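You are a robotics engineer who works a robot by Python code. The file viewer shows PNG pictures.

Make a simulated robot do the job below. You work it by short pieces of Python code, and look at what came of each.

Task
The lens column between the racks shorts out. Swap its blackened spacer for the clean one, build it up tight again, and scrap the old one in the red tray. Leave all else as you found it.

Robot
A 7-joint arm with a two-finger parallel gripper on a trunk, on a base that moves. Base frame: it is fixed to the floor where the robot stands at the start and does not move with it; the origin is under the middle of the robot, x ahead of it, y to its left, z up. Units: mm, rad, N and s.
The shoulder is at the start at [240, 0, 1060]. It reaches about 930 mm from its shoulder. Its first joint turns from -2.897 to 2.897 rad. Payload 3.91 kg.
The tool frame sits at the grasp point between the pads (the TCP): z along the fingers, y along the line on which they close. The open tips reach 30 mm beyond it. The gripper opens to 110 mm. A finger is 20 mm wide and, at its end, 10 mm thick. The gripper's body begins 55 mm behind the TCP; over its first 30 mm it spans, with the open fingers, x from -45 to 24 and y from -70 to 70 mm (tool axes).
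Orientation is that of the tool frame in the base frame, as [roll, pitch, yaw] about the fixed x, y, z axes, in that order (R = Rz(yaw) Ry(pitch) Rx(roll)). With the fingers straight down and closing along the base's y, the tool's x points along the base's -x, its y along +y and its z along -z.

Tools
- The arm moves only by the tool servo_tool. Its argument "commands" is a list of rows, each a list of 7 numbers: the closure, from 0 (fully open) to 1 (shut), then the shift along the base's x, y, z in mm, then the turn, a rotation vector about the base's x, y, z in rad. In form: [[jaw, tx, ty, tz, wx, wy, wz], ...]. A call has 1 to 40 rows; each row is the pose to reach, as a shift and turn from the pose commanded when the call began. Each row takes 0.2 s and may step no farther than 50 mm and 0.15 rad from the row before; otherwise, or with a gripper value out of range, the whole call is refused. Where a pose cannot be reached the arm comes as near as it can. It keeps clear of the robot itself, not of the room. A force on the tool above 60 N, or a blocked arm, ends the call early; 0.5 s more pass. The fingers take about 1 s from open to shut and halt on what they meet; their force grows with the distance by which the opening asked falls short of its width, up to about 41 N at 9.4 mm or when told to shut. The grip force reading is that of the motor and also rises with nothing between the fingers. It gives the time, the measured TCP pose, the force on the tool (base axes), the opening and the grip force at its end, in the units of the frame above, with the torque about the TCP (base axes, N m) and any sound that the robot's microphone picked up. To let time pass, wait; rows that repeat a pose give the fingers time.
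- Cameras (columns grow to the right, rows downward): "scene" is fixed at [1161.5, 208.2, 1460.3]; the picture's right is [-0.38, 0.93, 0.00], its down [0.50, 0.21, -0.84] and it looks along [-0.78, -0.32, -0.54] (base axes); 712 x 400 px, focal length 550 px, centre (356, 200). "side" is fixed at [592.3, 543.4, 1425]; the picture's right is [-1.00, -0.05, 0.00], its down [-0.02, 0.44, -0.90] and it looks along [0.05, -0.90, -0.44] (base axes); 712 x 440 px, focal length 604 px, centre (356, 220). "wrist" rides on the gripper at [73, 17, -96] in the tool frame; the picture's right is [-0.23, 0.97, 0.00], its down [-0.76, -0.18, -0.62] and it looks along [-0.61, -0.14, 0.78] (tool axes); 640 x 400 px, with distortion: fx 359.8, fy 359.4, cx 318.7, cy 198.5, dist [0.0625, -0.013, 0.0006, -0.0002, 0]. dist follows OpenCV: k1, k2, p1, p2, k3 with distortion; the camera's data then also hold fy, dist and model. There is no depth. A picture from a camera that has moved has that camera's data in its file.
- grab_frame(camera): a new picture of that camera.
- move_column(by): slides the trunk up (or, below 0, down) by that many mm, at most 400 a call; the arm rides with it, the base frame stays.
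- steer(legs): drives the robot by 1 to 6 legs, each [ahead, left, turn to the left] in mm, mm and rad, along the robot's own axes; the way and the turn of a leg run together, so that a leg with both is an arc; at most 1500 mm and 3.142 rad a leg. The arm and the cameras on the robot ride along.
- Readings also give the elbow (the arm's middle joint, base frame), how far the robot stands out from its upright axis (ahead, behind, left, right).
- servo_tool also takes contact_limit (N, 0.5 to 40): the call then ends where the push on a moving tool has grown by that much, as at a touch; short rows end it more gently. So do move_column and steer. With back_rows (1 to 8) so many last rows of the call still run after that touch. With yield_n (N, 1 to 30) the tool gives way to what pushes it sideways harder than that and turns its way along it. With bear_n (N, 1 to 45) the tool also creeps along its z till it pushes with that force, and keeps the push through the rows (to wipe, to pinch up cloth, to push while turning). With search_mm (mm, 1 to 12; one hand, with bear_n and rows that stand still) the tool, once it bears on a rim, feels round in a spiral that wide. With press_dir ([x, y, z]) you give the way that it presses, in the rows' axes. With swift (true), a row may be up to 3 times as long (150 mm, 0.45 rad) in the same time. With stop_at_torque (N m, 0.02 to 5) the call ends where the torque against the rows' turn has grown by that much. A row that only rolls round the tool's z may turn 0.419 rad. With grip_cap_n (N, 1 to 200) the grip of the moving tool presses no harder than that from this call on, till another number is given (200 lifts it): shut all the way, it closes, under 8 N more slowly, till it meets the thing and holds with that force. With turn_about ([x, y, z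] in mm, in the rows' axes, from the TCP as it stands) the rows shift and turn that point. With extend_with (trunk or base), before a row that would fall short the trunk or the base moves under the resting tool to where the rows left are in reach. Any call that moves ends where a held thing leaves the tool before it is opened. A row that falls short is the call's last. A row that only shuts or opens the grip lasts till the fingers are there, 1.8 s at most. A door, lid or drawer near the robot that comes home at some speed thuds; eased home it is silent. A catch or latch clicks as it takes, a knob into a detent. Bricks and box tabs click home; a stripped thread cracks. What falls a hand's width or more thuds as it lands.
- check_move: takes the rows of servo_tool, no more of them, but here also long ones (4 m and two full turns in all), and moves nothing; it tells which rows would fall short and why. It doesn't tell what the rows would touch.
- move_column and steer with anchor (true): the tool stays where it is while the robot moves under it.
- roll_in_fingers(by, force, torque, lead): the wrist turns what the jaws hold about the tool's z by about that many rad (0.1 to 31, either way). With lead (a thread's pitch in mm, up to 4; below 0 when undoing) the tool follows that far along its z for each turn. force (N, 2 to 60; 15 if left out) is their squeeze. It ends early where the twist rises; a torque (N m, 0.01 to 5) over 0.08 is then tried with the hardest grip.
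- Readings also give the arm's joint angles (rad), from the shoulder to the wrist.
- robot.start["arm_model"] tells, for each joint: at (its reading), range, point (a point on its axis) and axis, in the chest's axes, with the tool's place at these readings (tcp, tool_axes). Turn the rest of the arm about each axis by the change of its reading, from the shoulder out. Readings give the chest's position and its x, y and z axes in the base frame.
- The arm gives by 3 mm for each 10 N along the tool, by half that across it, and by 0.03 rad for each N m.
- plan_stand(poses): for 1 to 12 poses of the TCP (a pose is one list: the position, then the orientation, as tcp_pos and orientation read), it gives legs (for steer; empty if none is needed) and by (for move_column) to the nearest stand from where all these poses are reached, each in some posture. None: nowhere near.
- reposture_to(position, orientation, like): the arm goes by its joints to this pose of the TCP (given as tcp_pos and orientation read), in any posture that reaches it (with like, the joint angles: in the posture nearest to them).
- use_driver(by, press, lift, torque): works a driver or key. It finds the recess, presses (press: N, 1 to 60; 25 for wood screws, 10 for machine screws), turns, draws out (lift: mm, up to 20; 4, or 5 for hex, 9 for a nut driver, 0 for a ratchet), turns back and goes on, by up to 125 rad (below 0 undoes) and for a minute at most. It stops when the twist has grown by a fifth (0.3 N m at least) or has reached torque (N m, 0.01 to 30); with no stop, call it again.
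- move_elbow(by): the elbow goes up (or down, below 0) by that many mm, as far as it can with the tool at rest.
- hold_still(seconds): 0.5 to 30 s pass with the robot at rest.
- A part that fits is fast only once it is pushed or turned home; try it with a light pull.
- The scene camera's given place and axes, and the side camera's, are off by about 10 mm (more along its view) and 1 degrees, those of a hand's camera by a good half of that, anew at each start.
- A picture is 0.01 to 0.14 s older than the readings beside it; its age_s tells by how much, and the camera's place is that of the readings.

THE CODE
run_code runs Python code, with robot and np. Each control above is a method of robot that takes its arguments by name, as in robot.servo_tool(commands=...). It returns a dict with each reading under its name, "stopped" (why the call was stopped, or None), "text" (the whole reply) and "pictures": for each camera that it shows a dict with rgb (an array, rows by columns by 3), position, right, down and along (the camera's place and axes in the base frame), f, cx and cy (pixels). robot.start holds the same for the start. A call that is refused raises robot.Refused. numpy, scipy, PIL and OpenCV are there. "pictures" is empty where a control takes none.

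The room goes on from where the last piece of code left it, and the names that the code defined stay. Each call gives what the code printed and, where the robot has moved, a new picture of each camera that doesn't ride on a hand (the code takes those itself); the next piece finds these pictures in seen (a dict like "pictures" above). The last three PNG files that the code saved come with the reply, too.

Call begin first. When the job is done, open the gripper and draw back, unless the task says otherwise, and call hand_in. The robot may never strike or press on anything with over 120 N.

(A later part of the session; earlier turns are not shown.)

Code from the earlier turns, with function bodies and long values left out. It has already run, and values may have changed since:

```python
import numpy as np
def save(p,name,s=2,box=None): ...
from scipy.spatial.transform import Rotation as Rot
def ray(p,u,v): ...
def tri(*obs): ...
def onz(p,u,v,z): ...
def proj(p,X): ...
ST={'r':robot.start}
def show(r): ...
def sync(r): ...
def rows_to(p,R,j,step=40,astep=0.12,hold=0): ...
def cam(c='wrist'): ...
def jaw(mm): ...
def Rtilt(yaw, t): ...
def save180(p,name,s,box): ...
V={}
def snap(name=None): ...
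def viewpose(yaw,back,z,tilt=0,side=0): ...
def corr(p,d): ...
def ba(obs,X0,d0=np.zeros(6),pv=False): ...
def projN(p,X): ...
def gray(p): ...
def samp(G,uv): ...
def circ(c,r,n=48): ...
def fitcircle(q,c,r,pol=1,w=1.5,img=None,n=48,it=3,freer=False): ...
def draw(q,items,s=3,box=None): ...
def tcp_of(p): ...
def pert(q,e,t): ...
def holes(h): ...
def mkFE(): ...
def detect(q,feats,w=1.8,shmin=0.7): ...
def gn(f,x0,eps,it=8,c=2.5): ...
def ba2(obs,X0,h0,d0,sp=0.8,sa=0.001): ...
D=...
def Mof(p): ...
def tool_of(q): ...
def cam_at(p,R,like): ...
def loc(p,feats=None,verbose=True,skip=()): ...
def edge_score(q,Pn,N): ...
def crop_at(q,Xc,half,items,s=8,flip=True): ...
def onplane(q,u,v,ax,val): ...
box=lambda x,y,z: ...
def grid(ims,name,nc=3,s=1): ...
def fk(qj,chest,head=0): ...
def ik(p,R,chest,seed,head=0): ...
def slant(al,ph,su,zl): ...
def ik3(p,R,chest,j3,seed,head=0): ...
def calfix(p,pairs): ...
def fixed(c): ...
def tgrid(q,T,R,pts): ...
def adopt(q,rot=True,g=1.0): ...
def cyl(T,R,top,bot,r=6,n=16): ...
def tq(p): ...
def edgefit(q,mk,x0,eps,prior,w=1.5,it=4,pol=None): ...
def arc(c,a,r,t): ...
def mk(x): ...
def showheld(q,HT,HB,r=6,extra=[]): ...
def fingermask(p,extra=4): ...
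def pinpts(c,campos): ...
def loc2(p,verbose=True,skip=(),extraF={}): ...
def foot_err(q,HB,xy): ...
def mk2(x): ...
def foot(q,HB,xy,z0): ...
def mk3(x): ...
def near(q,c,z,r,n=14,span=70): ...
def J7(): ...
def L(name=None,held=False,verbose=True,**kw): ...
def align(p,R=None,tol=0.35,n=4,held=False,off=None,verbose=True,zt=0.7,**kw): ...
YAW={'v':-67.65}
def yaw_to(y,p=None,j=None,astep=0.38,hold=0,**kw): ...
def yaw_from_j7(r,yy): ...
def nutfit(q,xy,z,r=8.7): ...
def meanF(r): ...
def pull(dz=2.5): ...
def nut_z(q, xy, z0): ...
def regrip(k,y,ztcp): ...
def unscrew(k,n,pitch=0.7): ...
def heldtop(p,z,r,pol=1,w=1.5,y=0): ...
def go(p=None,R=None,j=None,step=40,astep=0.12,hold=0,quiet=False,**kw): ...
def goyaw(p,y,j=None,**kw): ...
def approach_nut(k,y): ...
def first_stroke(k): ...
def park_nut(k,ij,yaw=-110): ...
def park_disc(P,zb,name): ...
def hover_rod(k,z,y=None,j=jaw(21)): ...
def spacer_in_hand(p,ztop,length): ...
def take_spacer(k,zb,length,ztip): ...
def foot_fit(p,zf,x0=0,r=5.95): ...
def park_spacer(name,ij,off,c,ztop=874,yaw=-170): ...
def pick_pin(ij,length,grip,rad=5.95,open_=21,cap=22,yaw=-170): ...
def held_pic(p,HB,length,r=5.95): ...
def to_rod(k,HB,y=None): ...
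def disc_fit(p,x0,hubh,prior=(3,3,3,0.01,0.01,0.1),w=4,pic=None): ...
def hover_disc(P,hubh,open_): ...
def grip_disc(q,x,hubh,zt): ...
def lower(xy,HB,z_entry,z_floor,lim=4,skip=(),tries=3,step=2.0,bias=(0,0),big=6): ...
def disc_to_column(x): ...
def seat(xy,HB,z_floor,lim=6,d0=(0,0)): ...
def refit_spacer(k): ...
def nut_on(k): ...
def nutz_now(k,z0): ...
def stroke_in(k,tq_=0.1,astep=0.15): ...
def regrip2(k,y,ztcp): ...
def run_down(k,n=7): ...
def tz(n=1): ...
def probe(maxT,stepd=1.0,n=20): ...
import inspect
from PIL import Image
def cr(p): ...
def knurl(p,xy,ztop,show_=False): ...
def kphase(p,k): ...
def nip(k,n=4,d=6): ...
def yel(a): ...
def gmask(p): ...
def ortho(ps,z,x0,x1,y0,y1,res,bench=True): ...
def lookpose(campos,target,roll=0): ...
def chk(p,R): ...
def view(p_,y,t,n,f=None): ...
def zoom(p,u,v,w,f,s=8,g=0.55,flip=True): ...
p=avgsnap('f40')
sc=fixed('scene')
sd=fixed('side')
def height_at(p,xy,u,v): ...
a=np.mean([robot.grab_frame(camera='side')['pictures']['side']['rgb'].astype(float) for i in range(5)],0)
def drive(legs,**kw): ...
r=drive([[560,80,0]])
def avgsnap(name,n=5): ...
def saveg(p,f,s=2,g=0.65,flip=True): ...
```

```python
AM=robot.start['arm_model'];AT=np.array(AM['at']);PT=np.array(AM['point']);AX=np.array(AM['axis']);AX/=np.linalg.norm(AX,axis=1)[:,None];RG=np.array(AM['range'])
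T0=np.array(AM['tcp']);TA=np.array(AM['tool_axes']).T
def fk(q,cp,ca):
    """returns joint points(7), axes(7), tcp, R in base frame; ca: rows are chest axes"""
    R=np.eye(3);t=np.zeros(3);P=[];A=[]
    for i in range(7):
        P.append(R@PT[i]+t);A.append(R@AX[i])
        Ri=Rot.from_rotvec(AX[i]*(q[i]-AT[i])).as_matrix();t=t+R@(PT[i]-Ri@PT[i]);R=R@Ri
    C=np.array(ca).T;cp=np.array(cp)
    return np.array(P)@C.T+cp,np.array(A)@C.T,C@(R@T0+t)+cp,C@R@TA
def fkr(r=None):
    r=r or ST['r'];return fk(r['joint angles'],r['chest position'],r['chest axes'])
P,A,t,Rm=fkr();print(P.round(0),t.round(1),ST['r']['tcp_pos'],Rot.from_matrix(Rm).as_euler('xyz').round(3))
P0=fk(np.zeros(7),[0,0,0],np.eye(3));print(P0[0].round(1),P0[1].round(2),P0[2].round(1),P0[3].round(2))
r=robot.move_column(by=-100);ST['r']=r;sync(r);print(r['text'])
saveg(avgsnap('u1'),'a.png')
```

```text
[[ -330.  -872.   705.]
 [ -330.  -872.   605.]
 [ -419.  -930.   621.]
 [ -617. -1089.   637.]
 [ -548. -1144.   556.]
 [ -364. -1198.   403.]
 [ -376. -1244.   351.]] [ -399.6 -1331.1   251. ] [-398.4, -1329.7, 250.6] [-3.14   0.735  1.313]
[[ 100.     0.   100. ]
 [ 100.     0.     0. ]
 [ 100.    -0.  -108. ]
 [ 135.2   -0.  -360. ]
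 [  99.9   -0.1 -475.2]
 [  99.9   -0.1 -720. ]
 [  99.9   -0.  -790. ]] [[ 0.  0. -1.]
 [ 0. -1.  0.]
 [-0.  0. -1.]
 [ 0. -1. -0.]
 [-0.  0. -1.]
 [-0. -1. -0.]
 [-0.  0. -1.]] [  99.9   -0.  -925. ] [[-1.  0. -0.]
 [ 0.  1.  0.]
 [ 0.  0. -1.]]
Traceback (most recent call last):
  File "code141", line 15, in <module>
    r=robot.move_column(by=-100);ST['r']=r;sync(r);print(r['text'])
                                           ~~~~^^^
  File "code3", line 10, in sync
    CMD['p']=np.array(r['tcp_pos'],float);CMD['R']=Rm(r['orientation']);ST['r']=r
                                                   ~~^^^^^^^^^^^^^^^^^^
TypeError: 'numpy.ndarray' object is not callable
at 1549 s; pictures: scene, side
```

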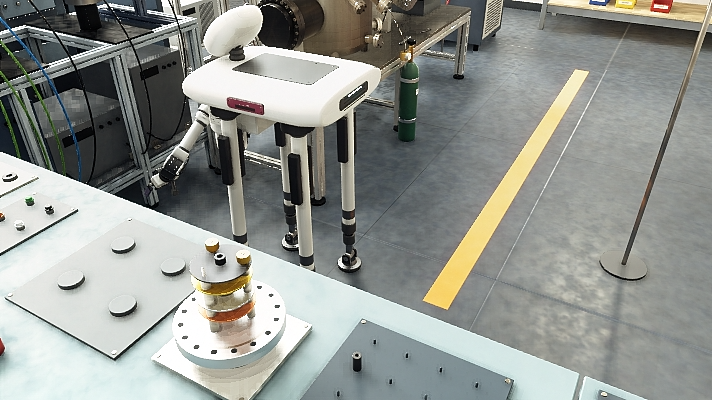

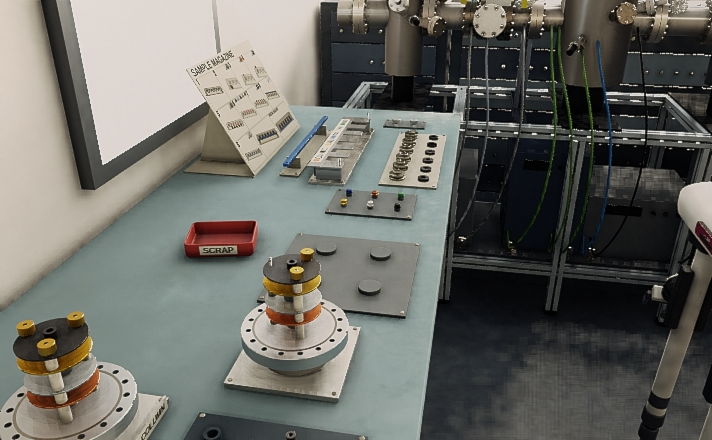

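```python
def Rm(o): return Rot.from_euler('xyz',o)
import types,dis
def gl(c):
    s={i.argval for i in dis.get_instructions(c) if i.opname=='LOAD_GLOBAL'}
    for k in c.co_consts:
        if isinstance(k,types.CodeType): s|=gl(k)
    return s
use={}
for n,f in list(globals().items()):
    if isinstance(f,types.FunctionType) and f.__code__.co_filename.startswith('code'):
        for g in gl(f.__code__):
            if g in globals() and not callable(globals()[g]) and not isinstance(globals()[g],types.ModuleType): use.setdefault(g,[]).append(n)
print({k:v[:4] for k,v in use.items()})
sync(ST['r']);print(ST['r']['text'])
saveg(avgsnap('u1'),'a.png')
```

```text
{'CMD': ['sync', 'rows_to', 'go', 'loc'], 'ST': ['sync', 'go', 'snap', 'J7'], 'robot': ['go', 'cam', 'snap', 'yaw_to'], 'V': ['snap', 'ba', 'ba2', 'park_spacer'], 'C0': ['viewpose'], 'TCPc': ['tcp_of'], 'e6': ['ba2', 'loc', 'calfix', 'loc2'], 'YAW': ['view', 'yaw_to', 'goyaw', 'first_stroke'], 'X': ['mkFE'], 'h': ['mkFE'], 'TC': ['tool_of', 'cam_at'], 'RC': ['tool_of', 'cam_at'], 'D': ['loc', 'loc2'], 'FE': ['loc', 'loc2'], 'AX': ['fk'], 'TA': ['fk'], 'T0': ['fk'], 'PT': ['fk'], 'AT': ['fk'], 'JR': ['ik'], 'SP': ['slant'], 'DC': ['fixed'], 'DS': ['fixed'], 'qT': ['tq', 'fingermask'], 'ax0': ['mk', 'mk2'], 'pit': ['showheld'], 'ZR': ['pinpts', 'loc2'], 'RP': ['pinpts'], 'PIN': ['loc2', 'park_nut', 'park_spacer', 'pick_pin'], 'USED': ['loc2', 'park_nut', 'park_spacer', 'refit_spacer'], 'HT0': ['mk2'], 'pe': ['mk2'], 'q': ['mk3'], 'TANG': ['unscrew', 'first_stroke', 'nut_on', 'stroke_in'], 'TURN': ['unscrew', 'first_stroke'], 'ROD': ['unscrew', 'approach_nut', 'hover_rod', 'take_spacer'], 'PARK': ['park_nut', 'park_spacer', 'refit_spacer', 'nut_on'], 'RDk': ['park_disc', 'hover_disc', 'disc_to_column'], 'YIN': ['hover_rod',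 'to_rod'], 'YD': ['hover_disc'], 'HUB': ['disc_to_column'], 'CC': ['disc_to_column'], 'TIN': ['stroke_in', 'run_down']}
clock: 1548.5
tcp_pos: [-398.0, -1330.5, 213.9]
orientation: [-3.14, 0.735, 1.312]
contact_force: [0.6, 0.7, -0.4]
ft_torque: [-0.02, -0.01, 0.02]
opening: 107.8
gripper_force: 0.0
joint angles: [0.906, 1.724, -2.304, 2.215, -2.796, 1.075, -1.101]
elbow: [-620.4, -1086.9, 597.7]
out of reach, approached as far as the arm can: row 1 (row 1: the arm would meet the robot's body; short by 62.0 mm and 0.0 rad)
trunk travel left (down, up): [-82.0, 601.0]
robot x, y, heading: [-304.4, -634.5, -1.665]
stands out: [740.0, 340.0, 340.0, 343.0]
chest position: [-319.0, -772.2, 566.8]
chest axes: [[-0.0953, -0.9954, -0.0003], [0.9954, -0.0953, 0.0], [-0.0001, -0.0003, 1.0]]
at 1549 s; pictures: a.png
```

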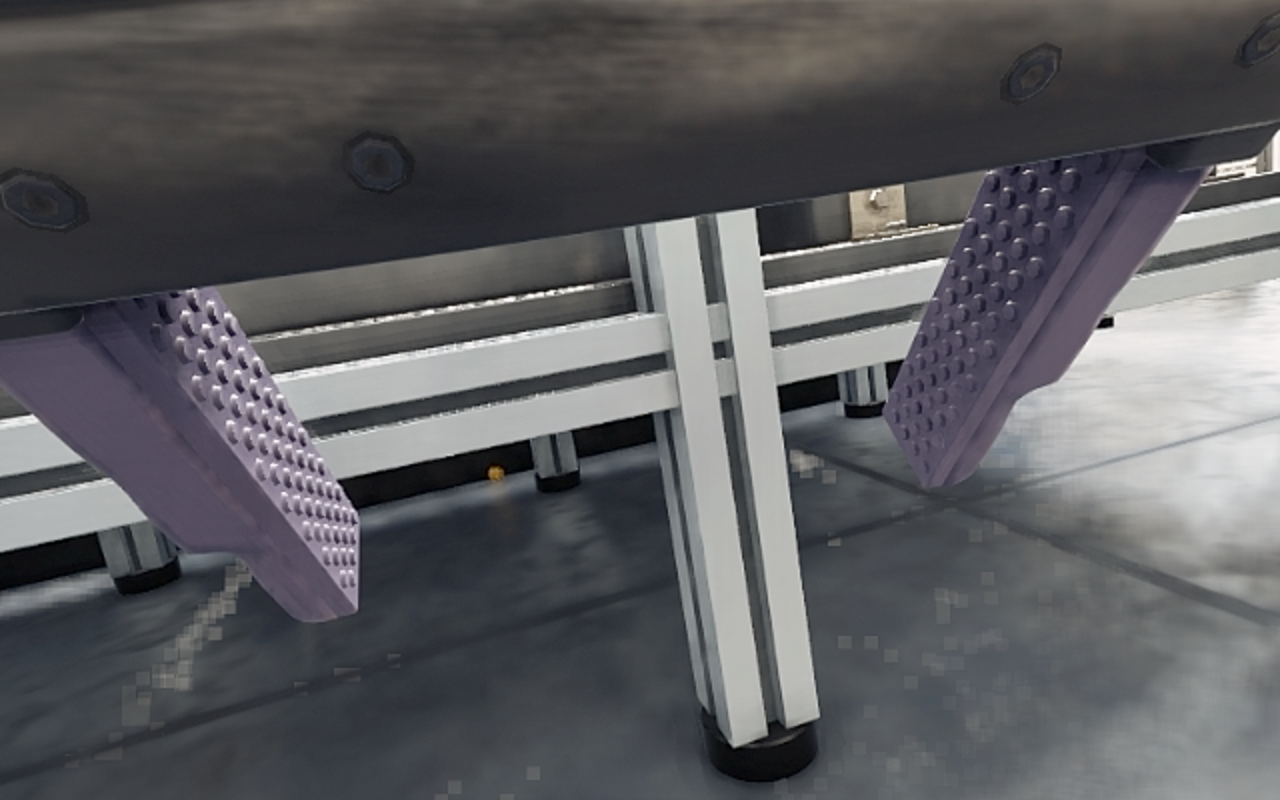

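```python
for p_,y,t in(([-180,-1380,170],-112,42),([-180,-1360,190],-115,40),([-200,-1340,210],-115,40)):
    if view(p_,y,t,'u2') is not None: break
saveg(avgsnap('u2'),'a.png');print(ST['r']['text'])
```

```text
u2 [-437.5, -1210.8, 511.7] -0.963 None
clock: 1551.1
tcp_pos: [-183.1, -1376.9, 169.0]
orientation: [-3.136, 0.732, 1.187]
contact_force: [-1.0, 0.4, -0.4]
mean force: [0.1, -0.06, -0.47]
ft_torque: [0.02, -0.02, -0.01]
opening: 107.8
gripper_force: 0.0
joint angles: [0.295, 1.464, -2.149, 1.836, -2.538, 1.412, -0.963]
elbow: [-437.5, -1210.8, 511.7]
joints allow a turn about the tool's z of: [0.0, -2.443]
trunk travel left (down, up): [-82.0, 601.0]
robot x, y, heading: [-304.4, -634.5, -1.665]
stands out: [774.0, 340.0, 340.0, 340.0]
chest position: [-318.9, -772.1, 566.3]
chest axes: [[-0.0953, -0.9954, 0.0], [0.9954, -0.0953, 0.0], [0.0, 0.0, 1.0]]
at 1551 s; pictures: scene, side, a.png
```

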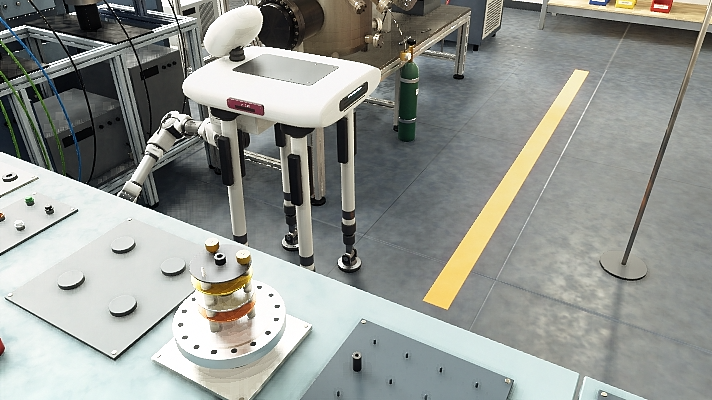

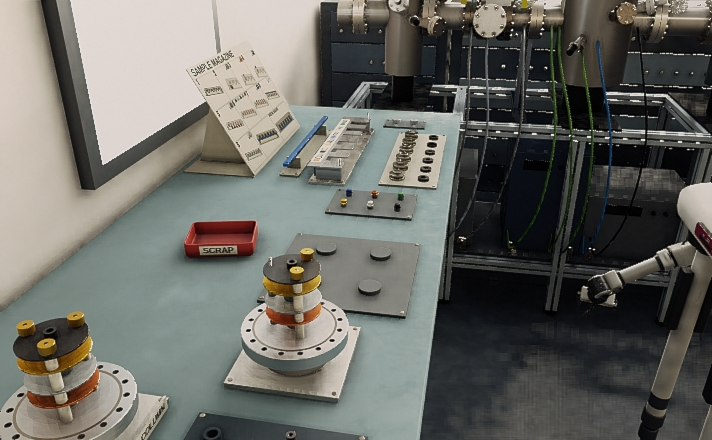

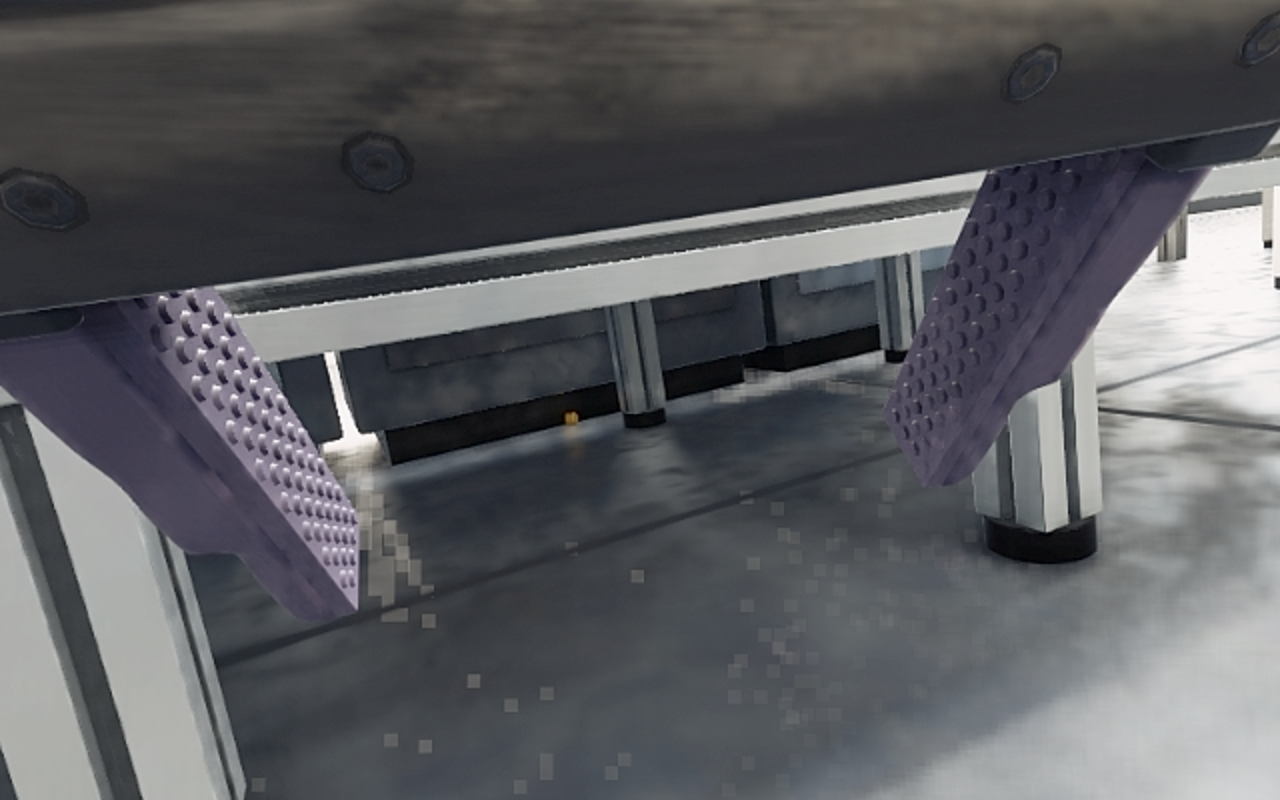

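```python
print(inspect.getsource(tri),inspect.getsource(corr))
def uf(U,Vv,s=2): return 639-(U+0.5)/s+0.5,399-(Vv+0.5)/s+0.5
def blob(p,u,v,w=6):
    y=yel(p['rgb']);u,v=int(round(u)),int(round(v));W=(y[v-w:v+w+1,u-w:u+w+1]-0.25).clip(0)*p['rgb'][v-w:v+w+1,u-w:u+w+1,0];vv,uu=np.mgrid[v-w:v+w+1,u-w:u+w+1];return (W*uu).sum()/W.sum(),(W*vv).sum()/W.sum()
u1=corr(V['u1'],D);u2=corr(V['u2'],D);u0=corr(V['f40'],D)
def tri2(obs):
    M=np.zeros((3,3));b=np.zeros(3)
    for p,(u,v) in obs:
        o,d=ray(p,u,v);d=d/np.linalg.norm(d);N=np.eye(3)-np.outer(d,d);M+=N;b+=N@o
    x=np.linalg.solve(M,b);return x.round(1),[(proj(p,x)-uv).round(1) for p,uv in obs]
b1=blob(u1,*uf(496,473));b2=blob(u2,*uf(572,418));b0=blob(u0,286,217)
print('nut',tri2([(u1,b1),(u2,b2)]),tri2([(u1,b1),(u2,b2),(u0,b0)]),onz(u1,*b1,9),onz(u2,*b2,9))
print('leg2 corner bottom',tri2([(u1,uf(733,747)),(u2,uf(1046,533))]))
print('leg2 foot front',onz(u1,*uf(766,781),0),onz(u2,*uf(1046,562),0))
print('rear foot',onz(u1,*uf(559,492),0),onz(u2,*uf(645,427),0),'rear L',onz(u1,*uf(150,593),0))
print('plinth',onz(u2,*uf(394,465),0),onz(u2,*uf(744,381),0),onz(u1,*uf(400,498),0),onz(u1,*uf(620,450),0))
```

```text
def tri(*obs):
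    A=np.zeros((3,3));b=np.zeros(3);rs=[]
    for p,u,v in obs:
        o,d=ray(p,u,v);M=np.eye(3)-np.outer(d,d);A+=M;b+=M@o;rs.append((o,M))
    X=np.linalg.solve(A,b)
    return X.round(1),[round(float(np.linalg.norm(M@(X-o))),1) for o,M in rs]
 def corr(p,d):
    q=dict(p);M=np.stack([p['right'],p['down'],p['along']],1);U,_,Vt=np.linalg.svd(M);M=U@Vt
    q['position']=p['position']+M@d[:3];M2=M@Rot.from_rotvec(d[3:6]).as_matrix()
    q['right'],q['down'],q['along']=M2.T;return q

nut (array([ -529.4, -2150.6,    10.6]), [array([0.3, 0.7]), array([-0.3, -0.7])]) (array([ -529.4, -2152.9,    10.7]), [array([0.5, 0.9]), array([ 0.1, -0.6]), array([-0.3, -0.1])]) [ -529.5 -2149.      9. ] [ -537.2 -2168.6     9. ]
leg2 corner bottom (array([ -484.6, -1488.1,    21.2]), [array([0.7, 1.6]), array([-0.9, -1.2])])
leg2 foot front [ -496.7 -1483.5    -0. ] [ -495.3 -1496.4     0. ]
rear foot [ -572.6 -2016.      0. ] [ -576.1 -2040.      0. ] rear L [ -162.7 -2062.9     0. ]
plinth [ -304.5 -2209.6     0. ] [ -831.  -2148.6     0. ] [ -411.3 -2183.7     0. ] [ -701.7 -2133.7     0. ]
at 1551 s; pictures: none, as the robot has not moved
```

```python
NUT=np.array([-530,-2153,9.]);LEG=np.array([-485,-1488,0.]);EX=np.array([np.cos(np.radians(-6.6)),np.sin(np.radians(-6.6)),0]);ED=np.array([EX[1],-EX[0],0])
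view([-260,-1300,330],-110,30,'tmp')
r=drive([[-150,0,0]])
r=robot.move_column(by=300);r=robot.move_column(by=270);sync(r);print(r['tcp_pos'],r['chest position'],r['trunk travel left (down, up)'])
view([-300,-1130,1120],-100,0,'tmp')
r=drive([[0,0,np.radians(88.8)]]);YAW['v']=-11
print(r['text'])
```

```text
tmp [-555.5, -1144.7, 637.2] -1.155 None
base [-293.9, -482.3, -1.671] tcp [-246.3, -1149.8, 329.4] elbow [-545.8, -994.3, 638.8] stop None
[-247.3, -1149.2, 899.5] [-306.4, -621.6, 1134.2] [-651.0, 31.0]
tmp [-588.2, -921.1, 1266.0] -1.944 None
base [-291.1, -483.6, -0.123] tcp [357.8, -509.4, 1121.7] elbow [137.7, -790.0, 1267.3] stop None
clock: 1570.0
tcp_pos: [357.8, -509.4, 1121.7]
orientation: [-3.141, 0.002, 2.946]
contact_force: [-0.2, 1.0, -0.3]
ft_torque: [-0.01, 0.01, 0.02]
opening: 107.8
gripper_force: 0.1
joint angles: [0.942, 1.908, -1.265, 1.988, -1.138, 1.696, -1.944]
elbow: [137.7, -790.0, 1267.3]
trunk travel left (down, up): [-652.0, 30.0]
robot x, y, heading: [-291.1, -483.6, -0.123]
stands out: [695.0, 340.0, 340.0, 340.0]
chest position: [-154.0, -500.4, 1137.6]
chest axes: [[0.9923, -0.1236, 0.0], [0.1236, 0.9923, -0.0001], [0.0, 0.0001, 1.0]]
at 1570 s; pictures: scene, side
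```

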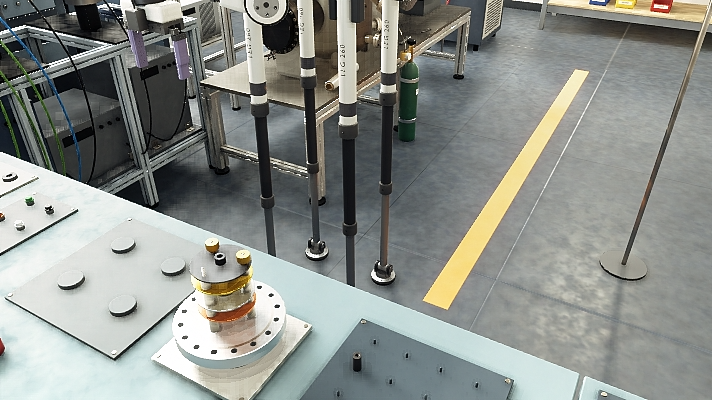

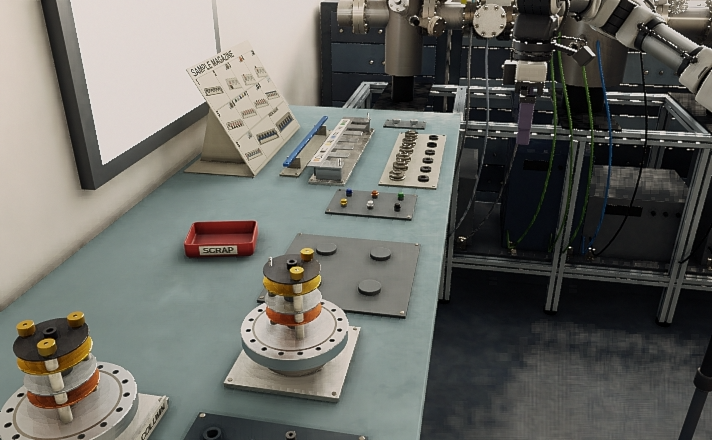

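```python
r=drive([[330,-320,0]])
save(view([680,-1050,1130],0,0,'b0'),'a.png',2)
save(view([790,-860,1080],-90,0,'b1'),'b.png',2)
save(view([800,-1060,1130],-90,-22,'b2'),'c.png',2)
```

```text
base [-7.7, -837.7, -0.123] tcp [642.3, -862.2, 1121.5] elbow [420.6, -1143.7, 1266.7] stop None
b0 [358.4, -1187.3, 1246.3] -2.644 None
b1 [500.0, -1073.5, 1268.5] -0.841 None
b2 [448.6, -1140.1, 1227.9] -1.377 None
at 1582 s; pictures: scene, side, a.png, b.png, c.png
```

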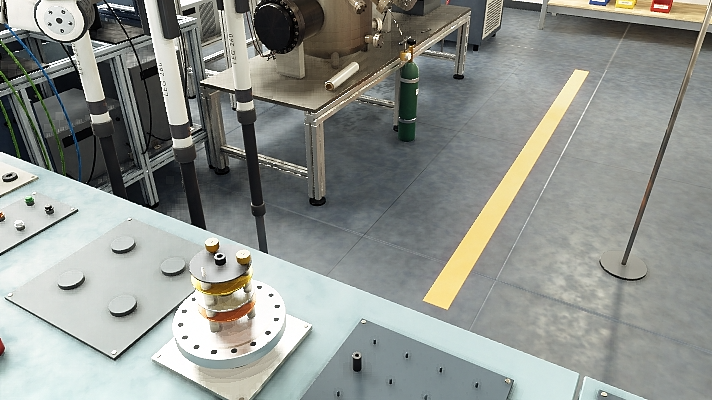

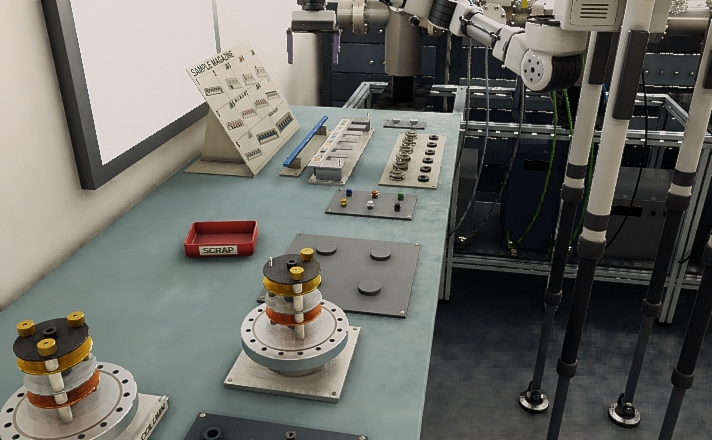

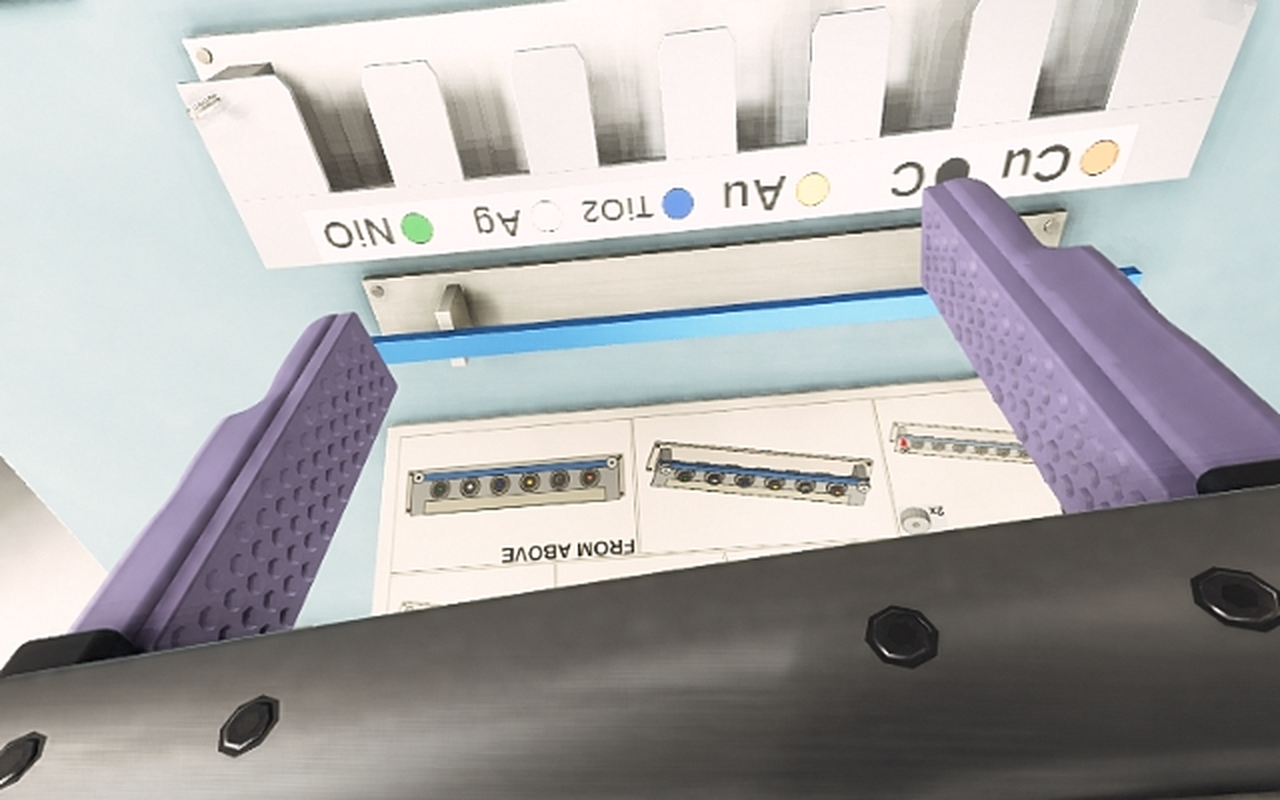

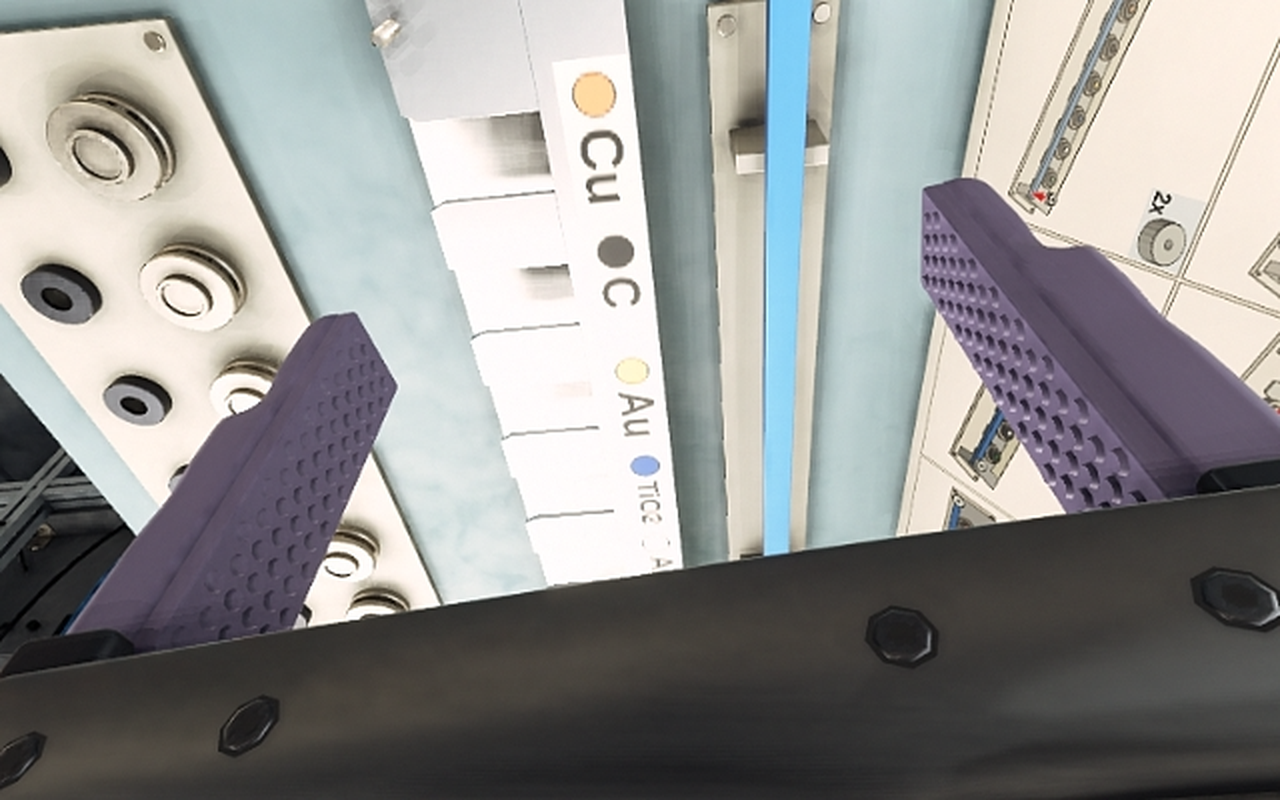

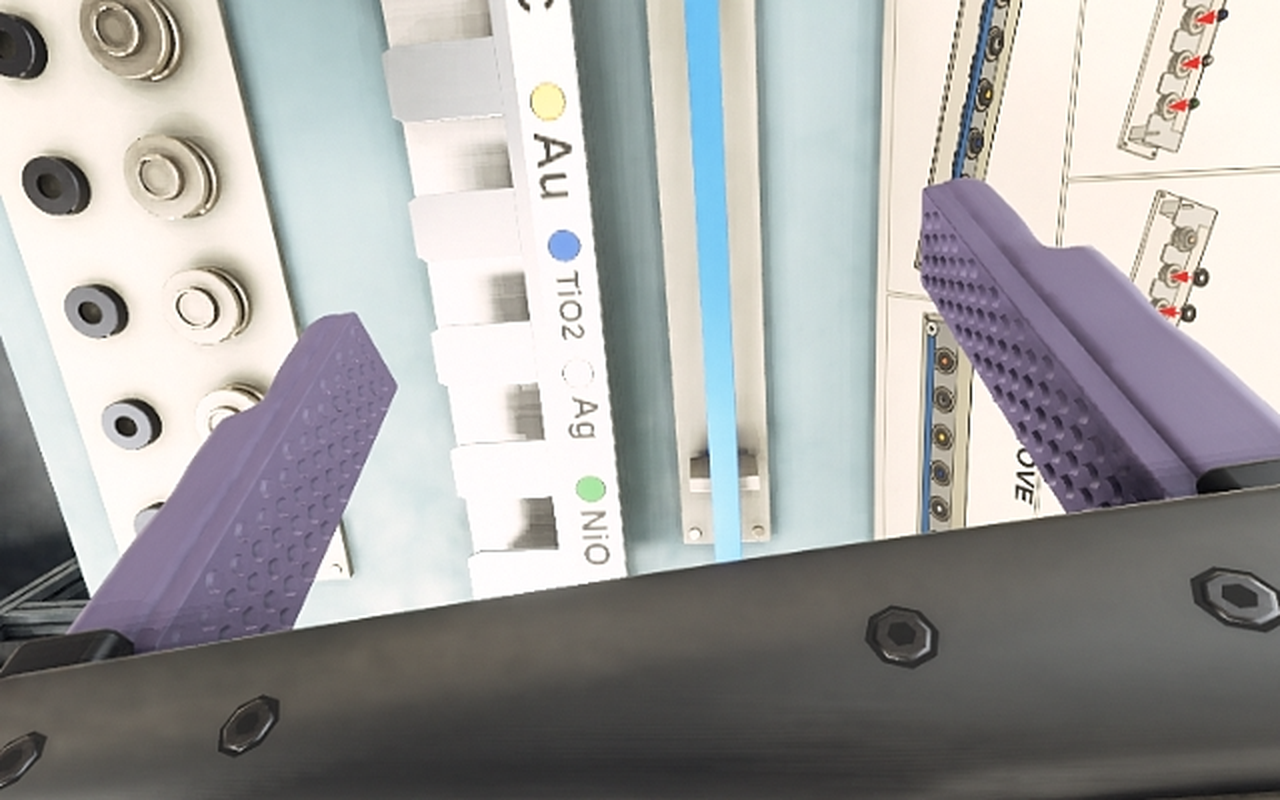

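```python
save(view([810,-1200,1080],-95,-15,'b3'),'a.png',2)
save(view([840,-770,1060],-95,-10,'b4'),'b.png',2)
save(view([740,-870,1010],-10,0,'b5'),'c.png',2)
```

```text
b3 [472.9, -1127.3, 1211.9] -1.691 None
b4 [547.1, -1018.0, 1229.5] -0.75 None
b5 [478.1, -1121.2, 1201.9] -2.107 None
at 1591 s; pictures: scene, side, a.png, b.png, c.png
```

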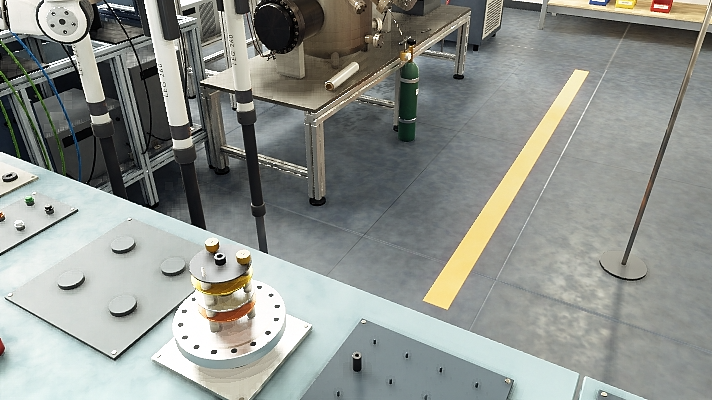

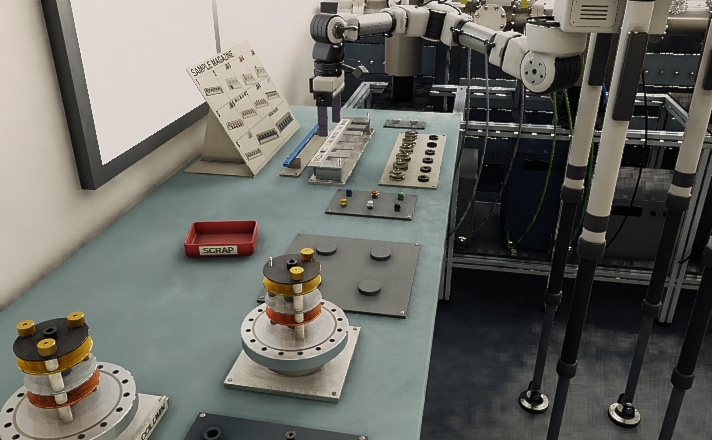

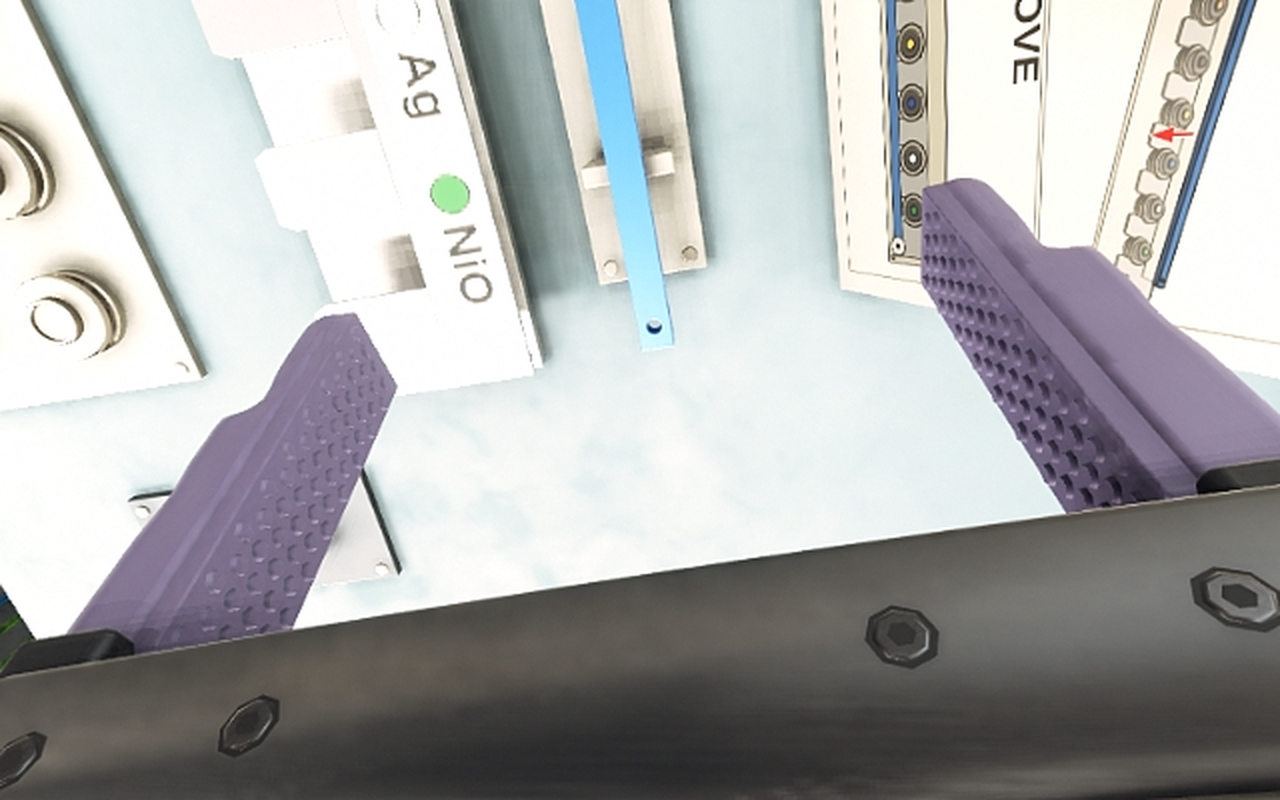

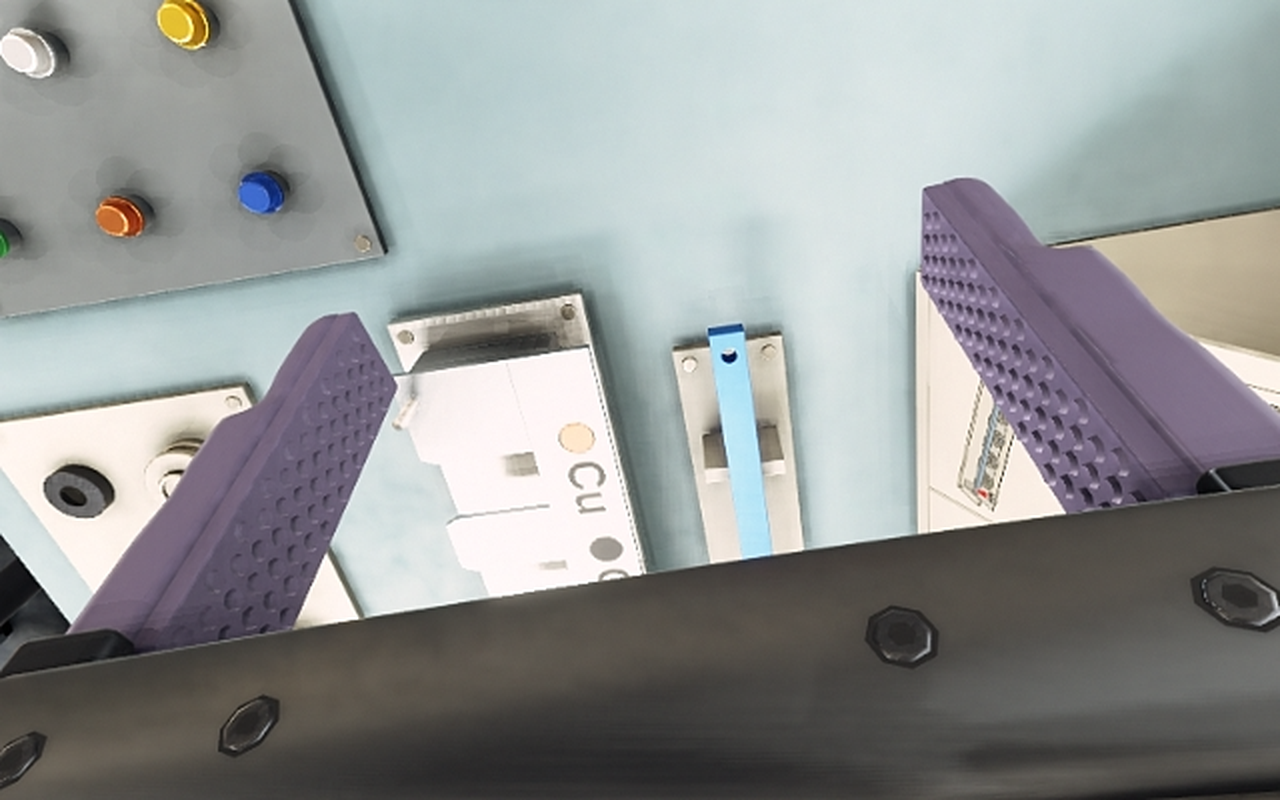

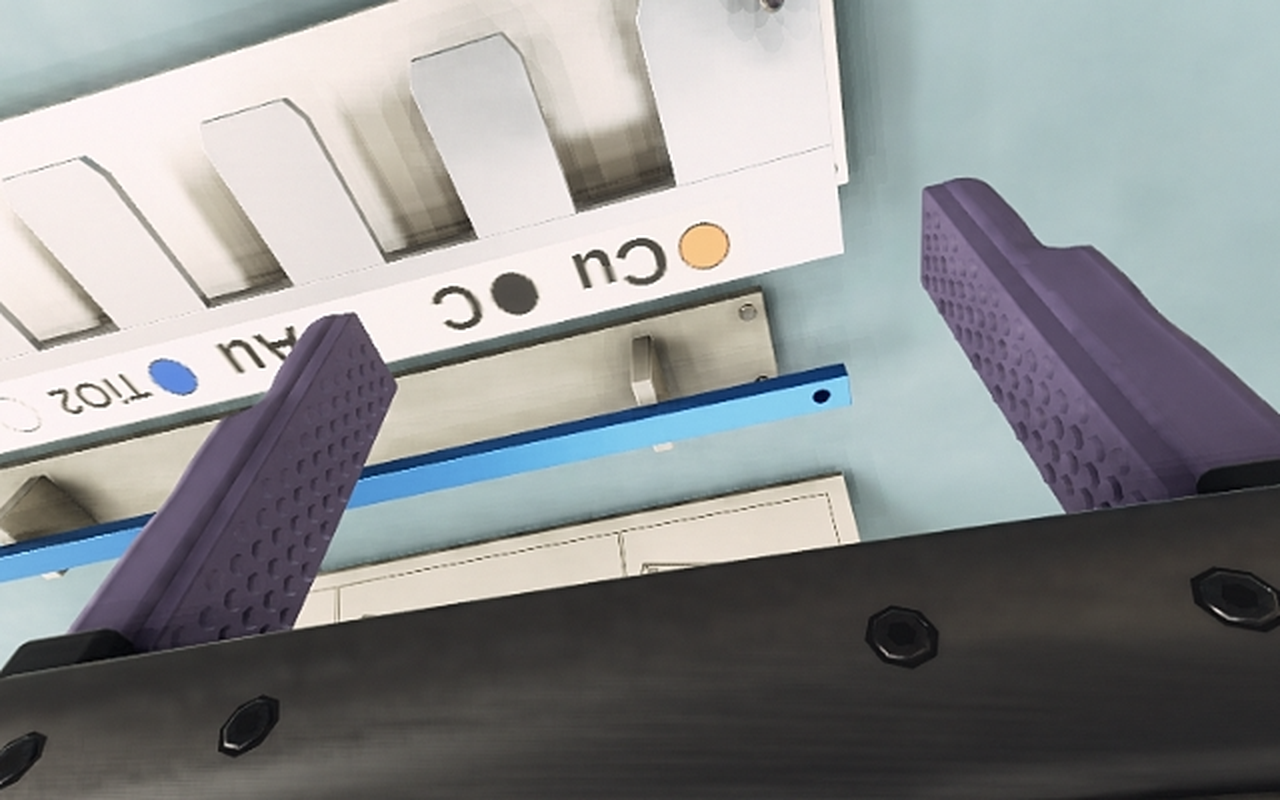

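```python
B={n:corr(V[n],D) for n in('b0','b1','b2','b3','b4','b5')}
def u2_(U,Vv): return (U+0.5)/2-0.5,(Vv+0.5)/2-0.5
h1=tri2([(B['b4'],u2_(729,355)),(B['b5'],u2_(821,396))]);print('hole near',h1);zt=h1[0][2]
print('Cu',tri2([(B['b4'],u2_(576,437)),(B['b5'],u2_(704,246)),(B['b1'],u2_(594,95)),(B['b0'],u2_(1099,157))]))
print('screw',tri2([(B['b4'],u2_(689,365)),(B['b5'],u2_(747,312)),(B['b1'],u2_(726,25)),(B['b0'],u2_(1048,226))]))
print('near end',onz(B['b4'],*u2_(709,334),zt),onz(B['b4'],*u2_(743,330),zt),onz(B['b5'],*u2_(848,374),zt),onz(B['b5'],*u2_(850,404),zt))
print('far hole',onz(B['b3'],*u2_(654,326),zt),'far end',onz(B['b3'],*u2_(641,351),zt),onz(B['b3'],*u2_(675,346),zt))
print('bottom edge',height_at(B['b5'],onz(B['b5'],*u2_(848,374),zt)[:2],*u2_(842,362)))
print('blocks',onz(B['b4'],*u2_(744,472),zt-8),onz(B['b3'],*u2_(629,171),zt-8))
```

```text
hole near (array([ 846.4, -843.3,  903.9]), [array([0.3, 0.4]), array([ 0.4, -0.4])])
Cu (array([ 773.4, -861.9,  905. ]), [array([-0.4,  1.4]), array([-0.5, -0.8]), array([ 0.5, -2.2]), array([-0.5,  0.5])])
screw (array([ 825.1, -860.4,  867.3]), [array([-0.2,  0.4]), array([-1. , -0.6]), array([ 0.8, -1.1]), array([0.4, 0.2])])
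near end [ 841.1 -831.7  903.9] [ 854.1 -834.   903.9] [ 840.7 -832.6  903.9] [ 854.4 -835.   903.9]
far hole [  792.4 -1243.1   903.9] far end [  783.8 -1252.    903.9] [  798.2 -1254.1   903.9]
bottom edge [ 841. -833.  897.]
blocks [ 837.2 -905.   895.9] [  801.2 -1182.2   895.9]
at 1591 s; pictures: none, as the robot has not moved
```

```python
BN=np.array([847.6,-833.3,900.]);BF=np.array([791.,-1253.,900.]);BM=(BN+BF)/2;BD=(BF-BN)/np.linalg.norm(BF-BN);BY=np.degrees(np.arctan2(BD[1],BD[0]));print(BM,BY)
go([740,-870,1050],quiet=True);goyaw([*BM[:2],1030],BY,jaw(36),quiet=True)
go([*BM[:2],960],step=15,hold=3);save(snap('bm0'),'a.png',2)
r=go([*BM[:2],921],step=4,hold=2,contact_limit=4);save(snap('bm1'),'b.png',2)
```

```text
[  819.3  -1043.15   900.  ] -97.68047030258988
t 1596.2 p [819.0, -1042.9, 959.8] o [-3.138, -0.003, 1.431] F [-0.1, -0.7, 0.4] T [-0.01, -0.01, 0.01] open 35.5 gf 0.1 stop None
t 1598.8 p [819.0, -1043.5, 921.0] o [-3.138, -0.003, 1.431] F [-0.1, 0.7, 0.5] T [-0.02, -0.03, -0.02] open 35.5 gf 0.0 stop None
at 1599 s; pictures: scene, side, a.png, b.png
```

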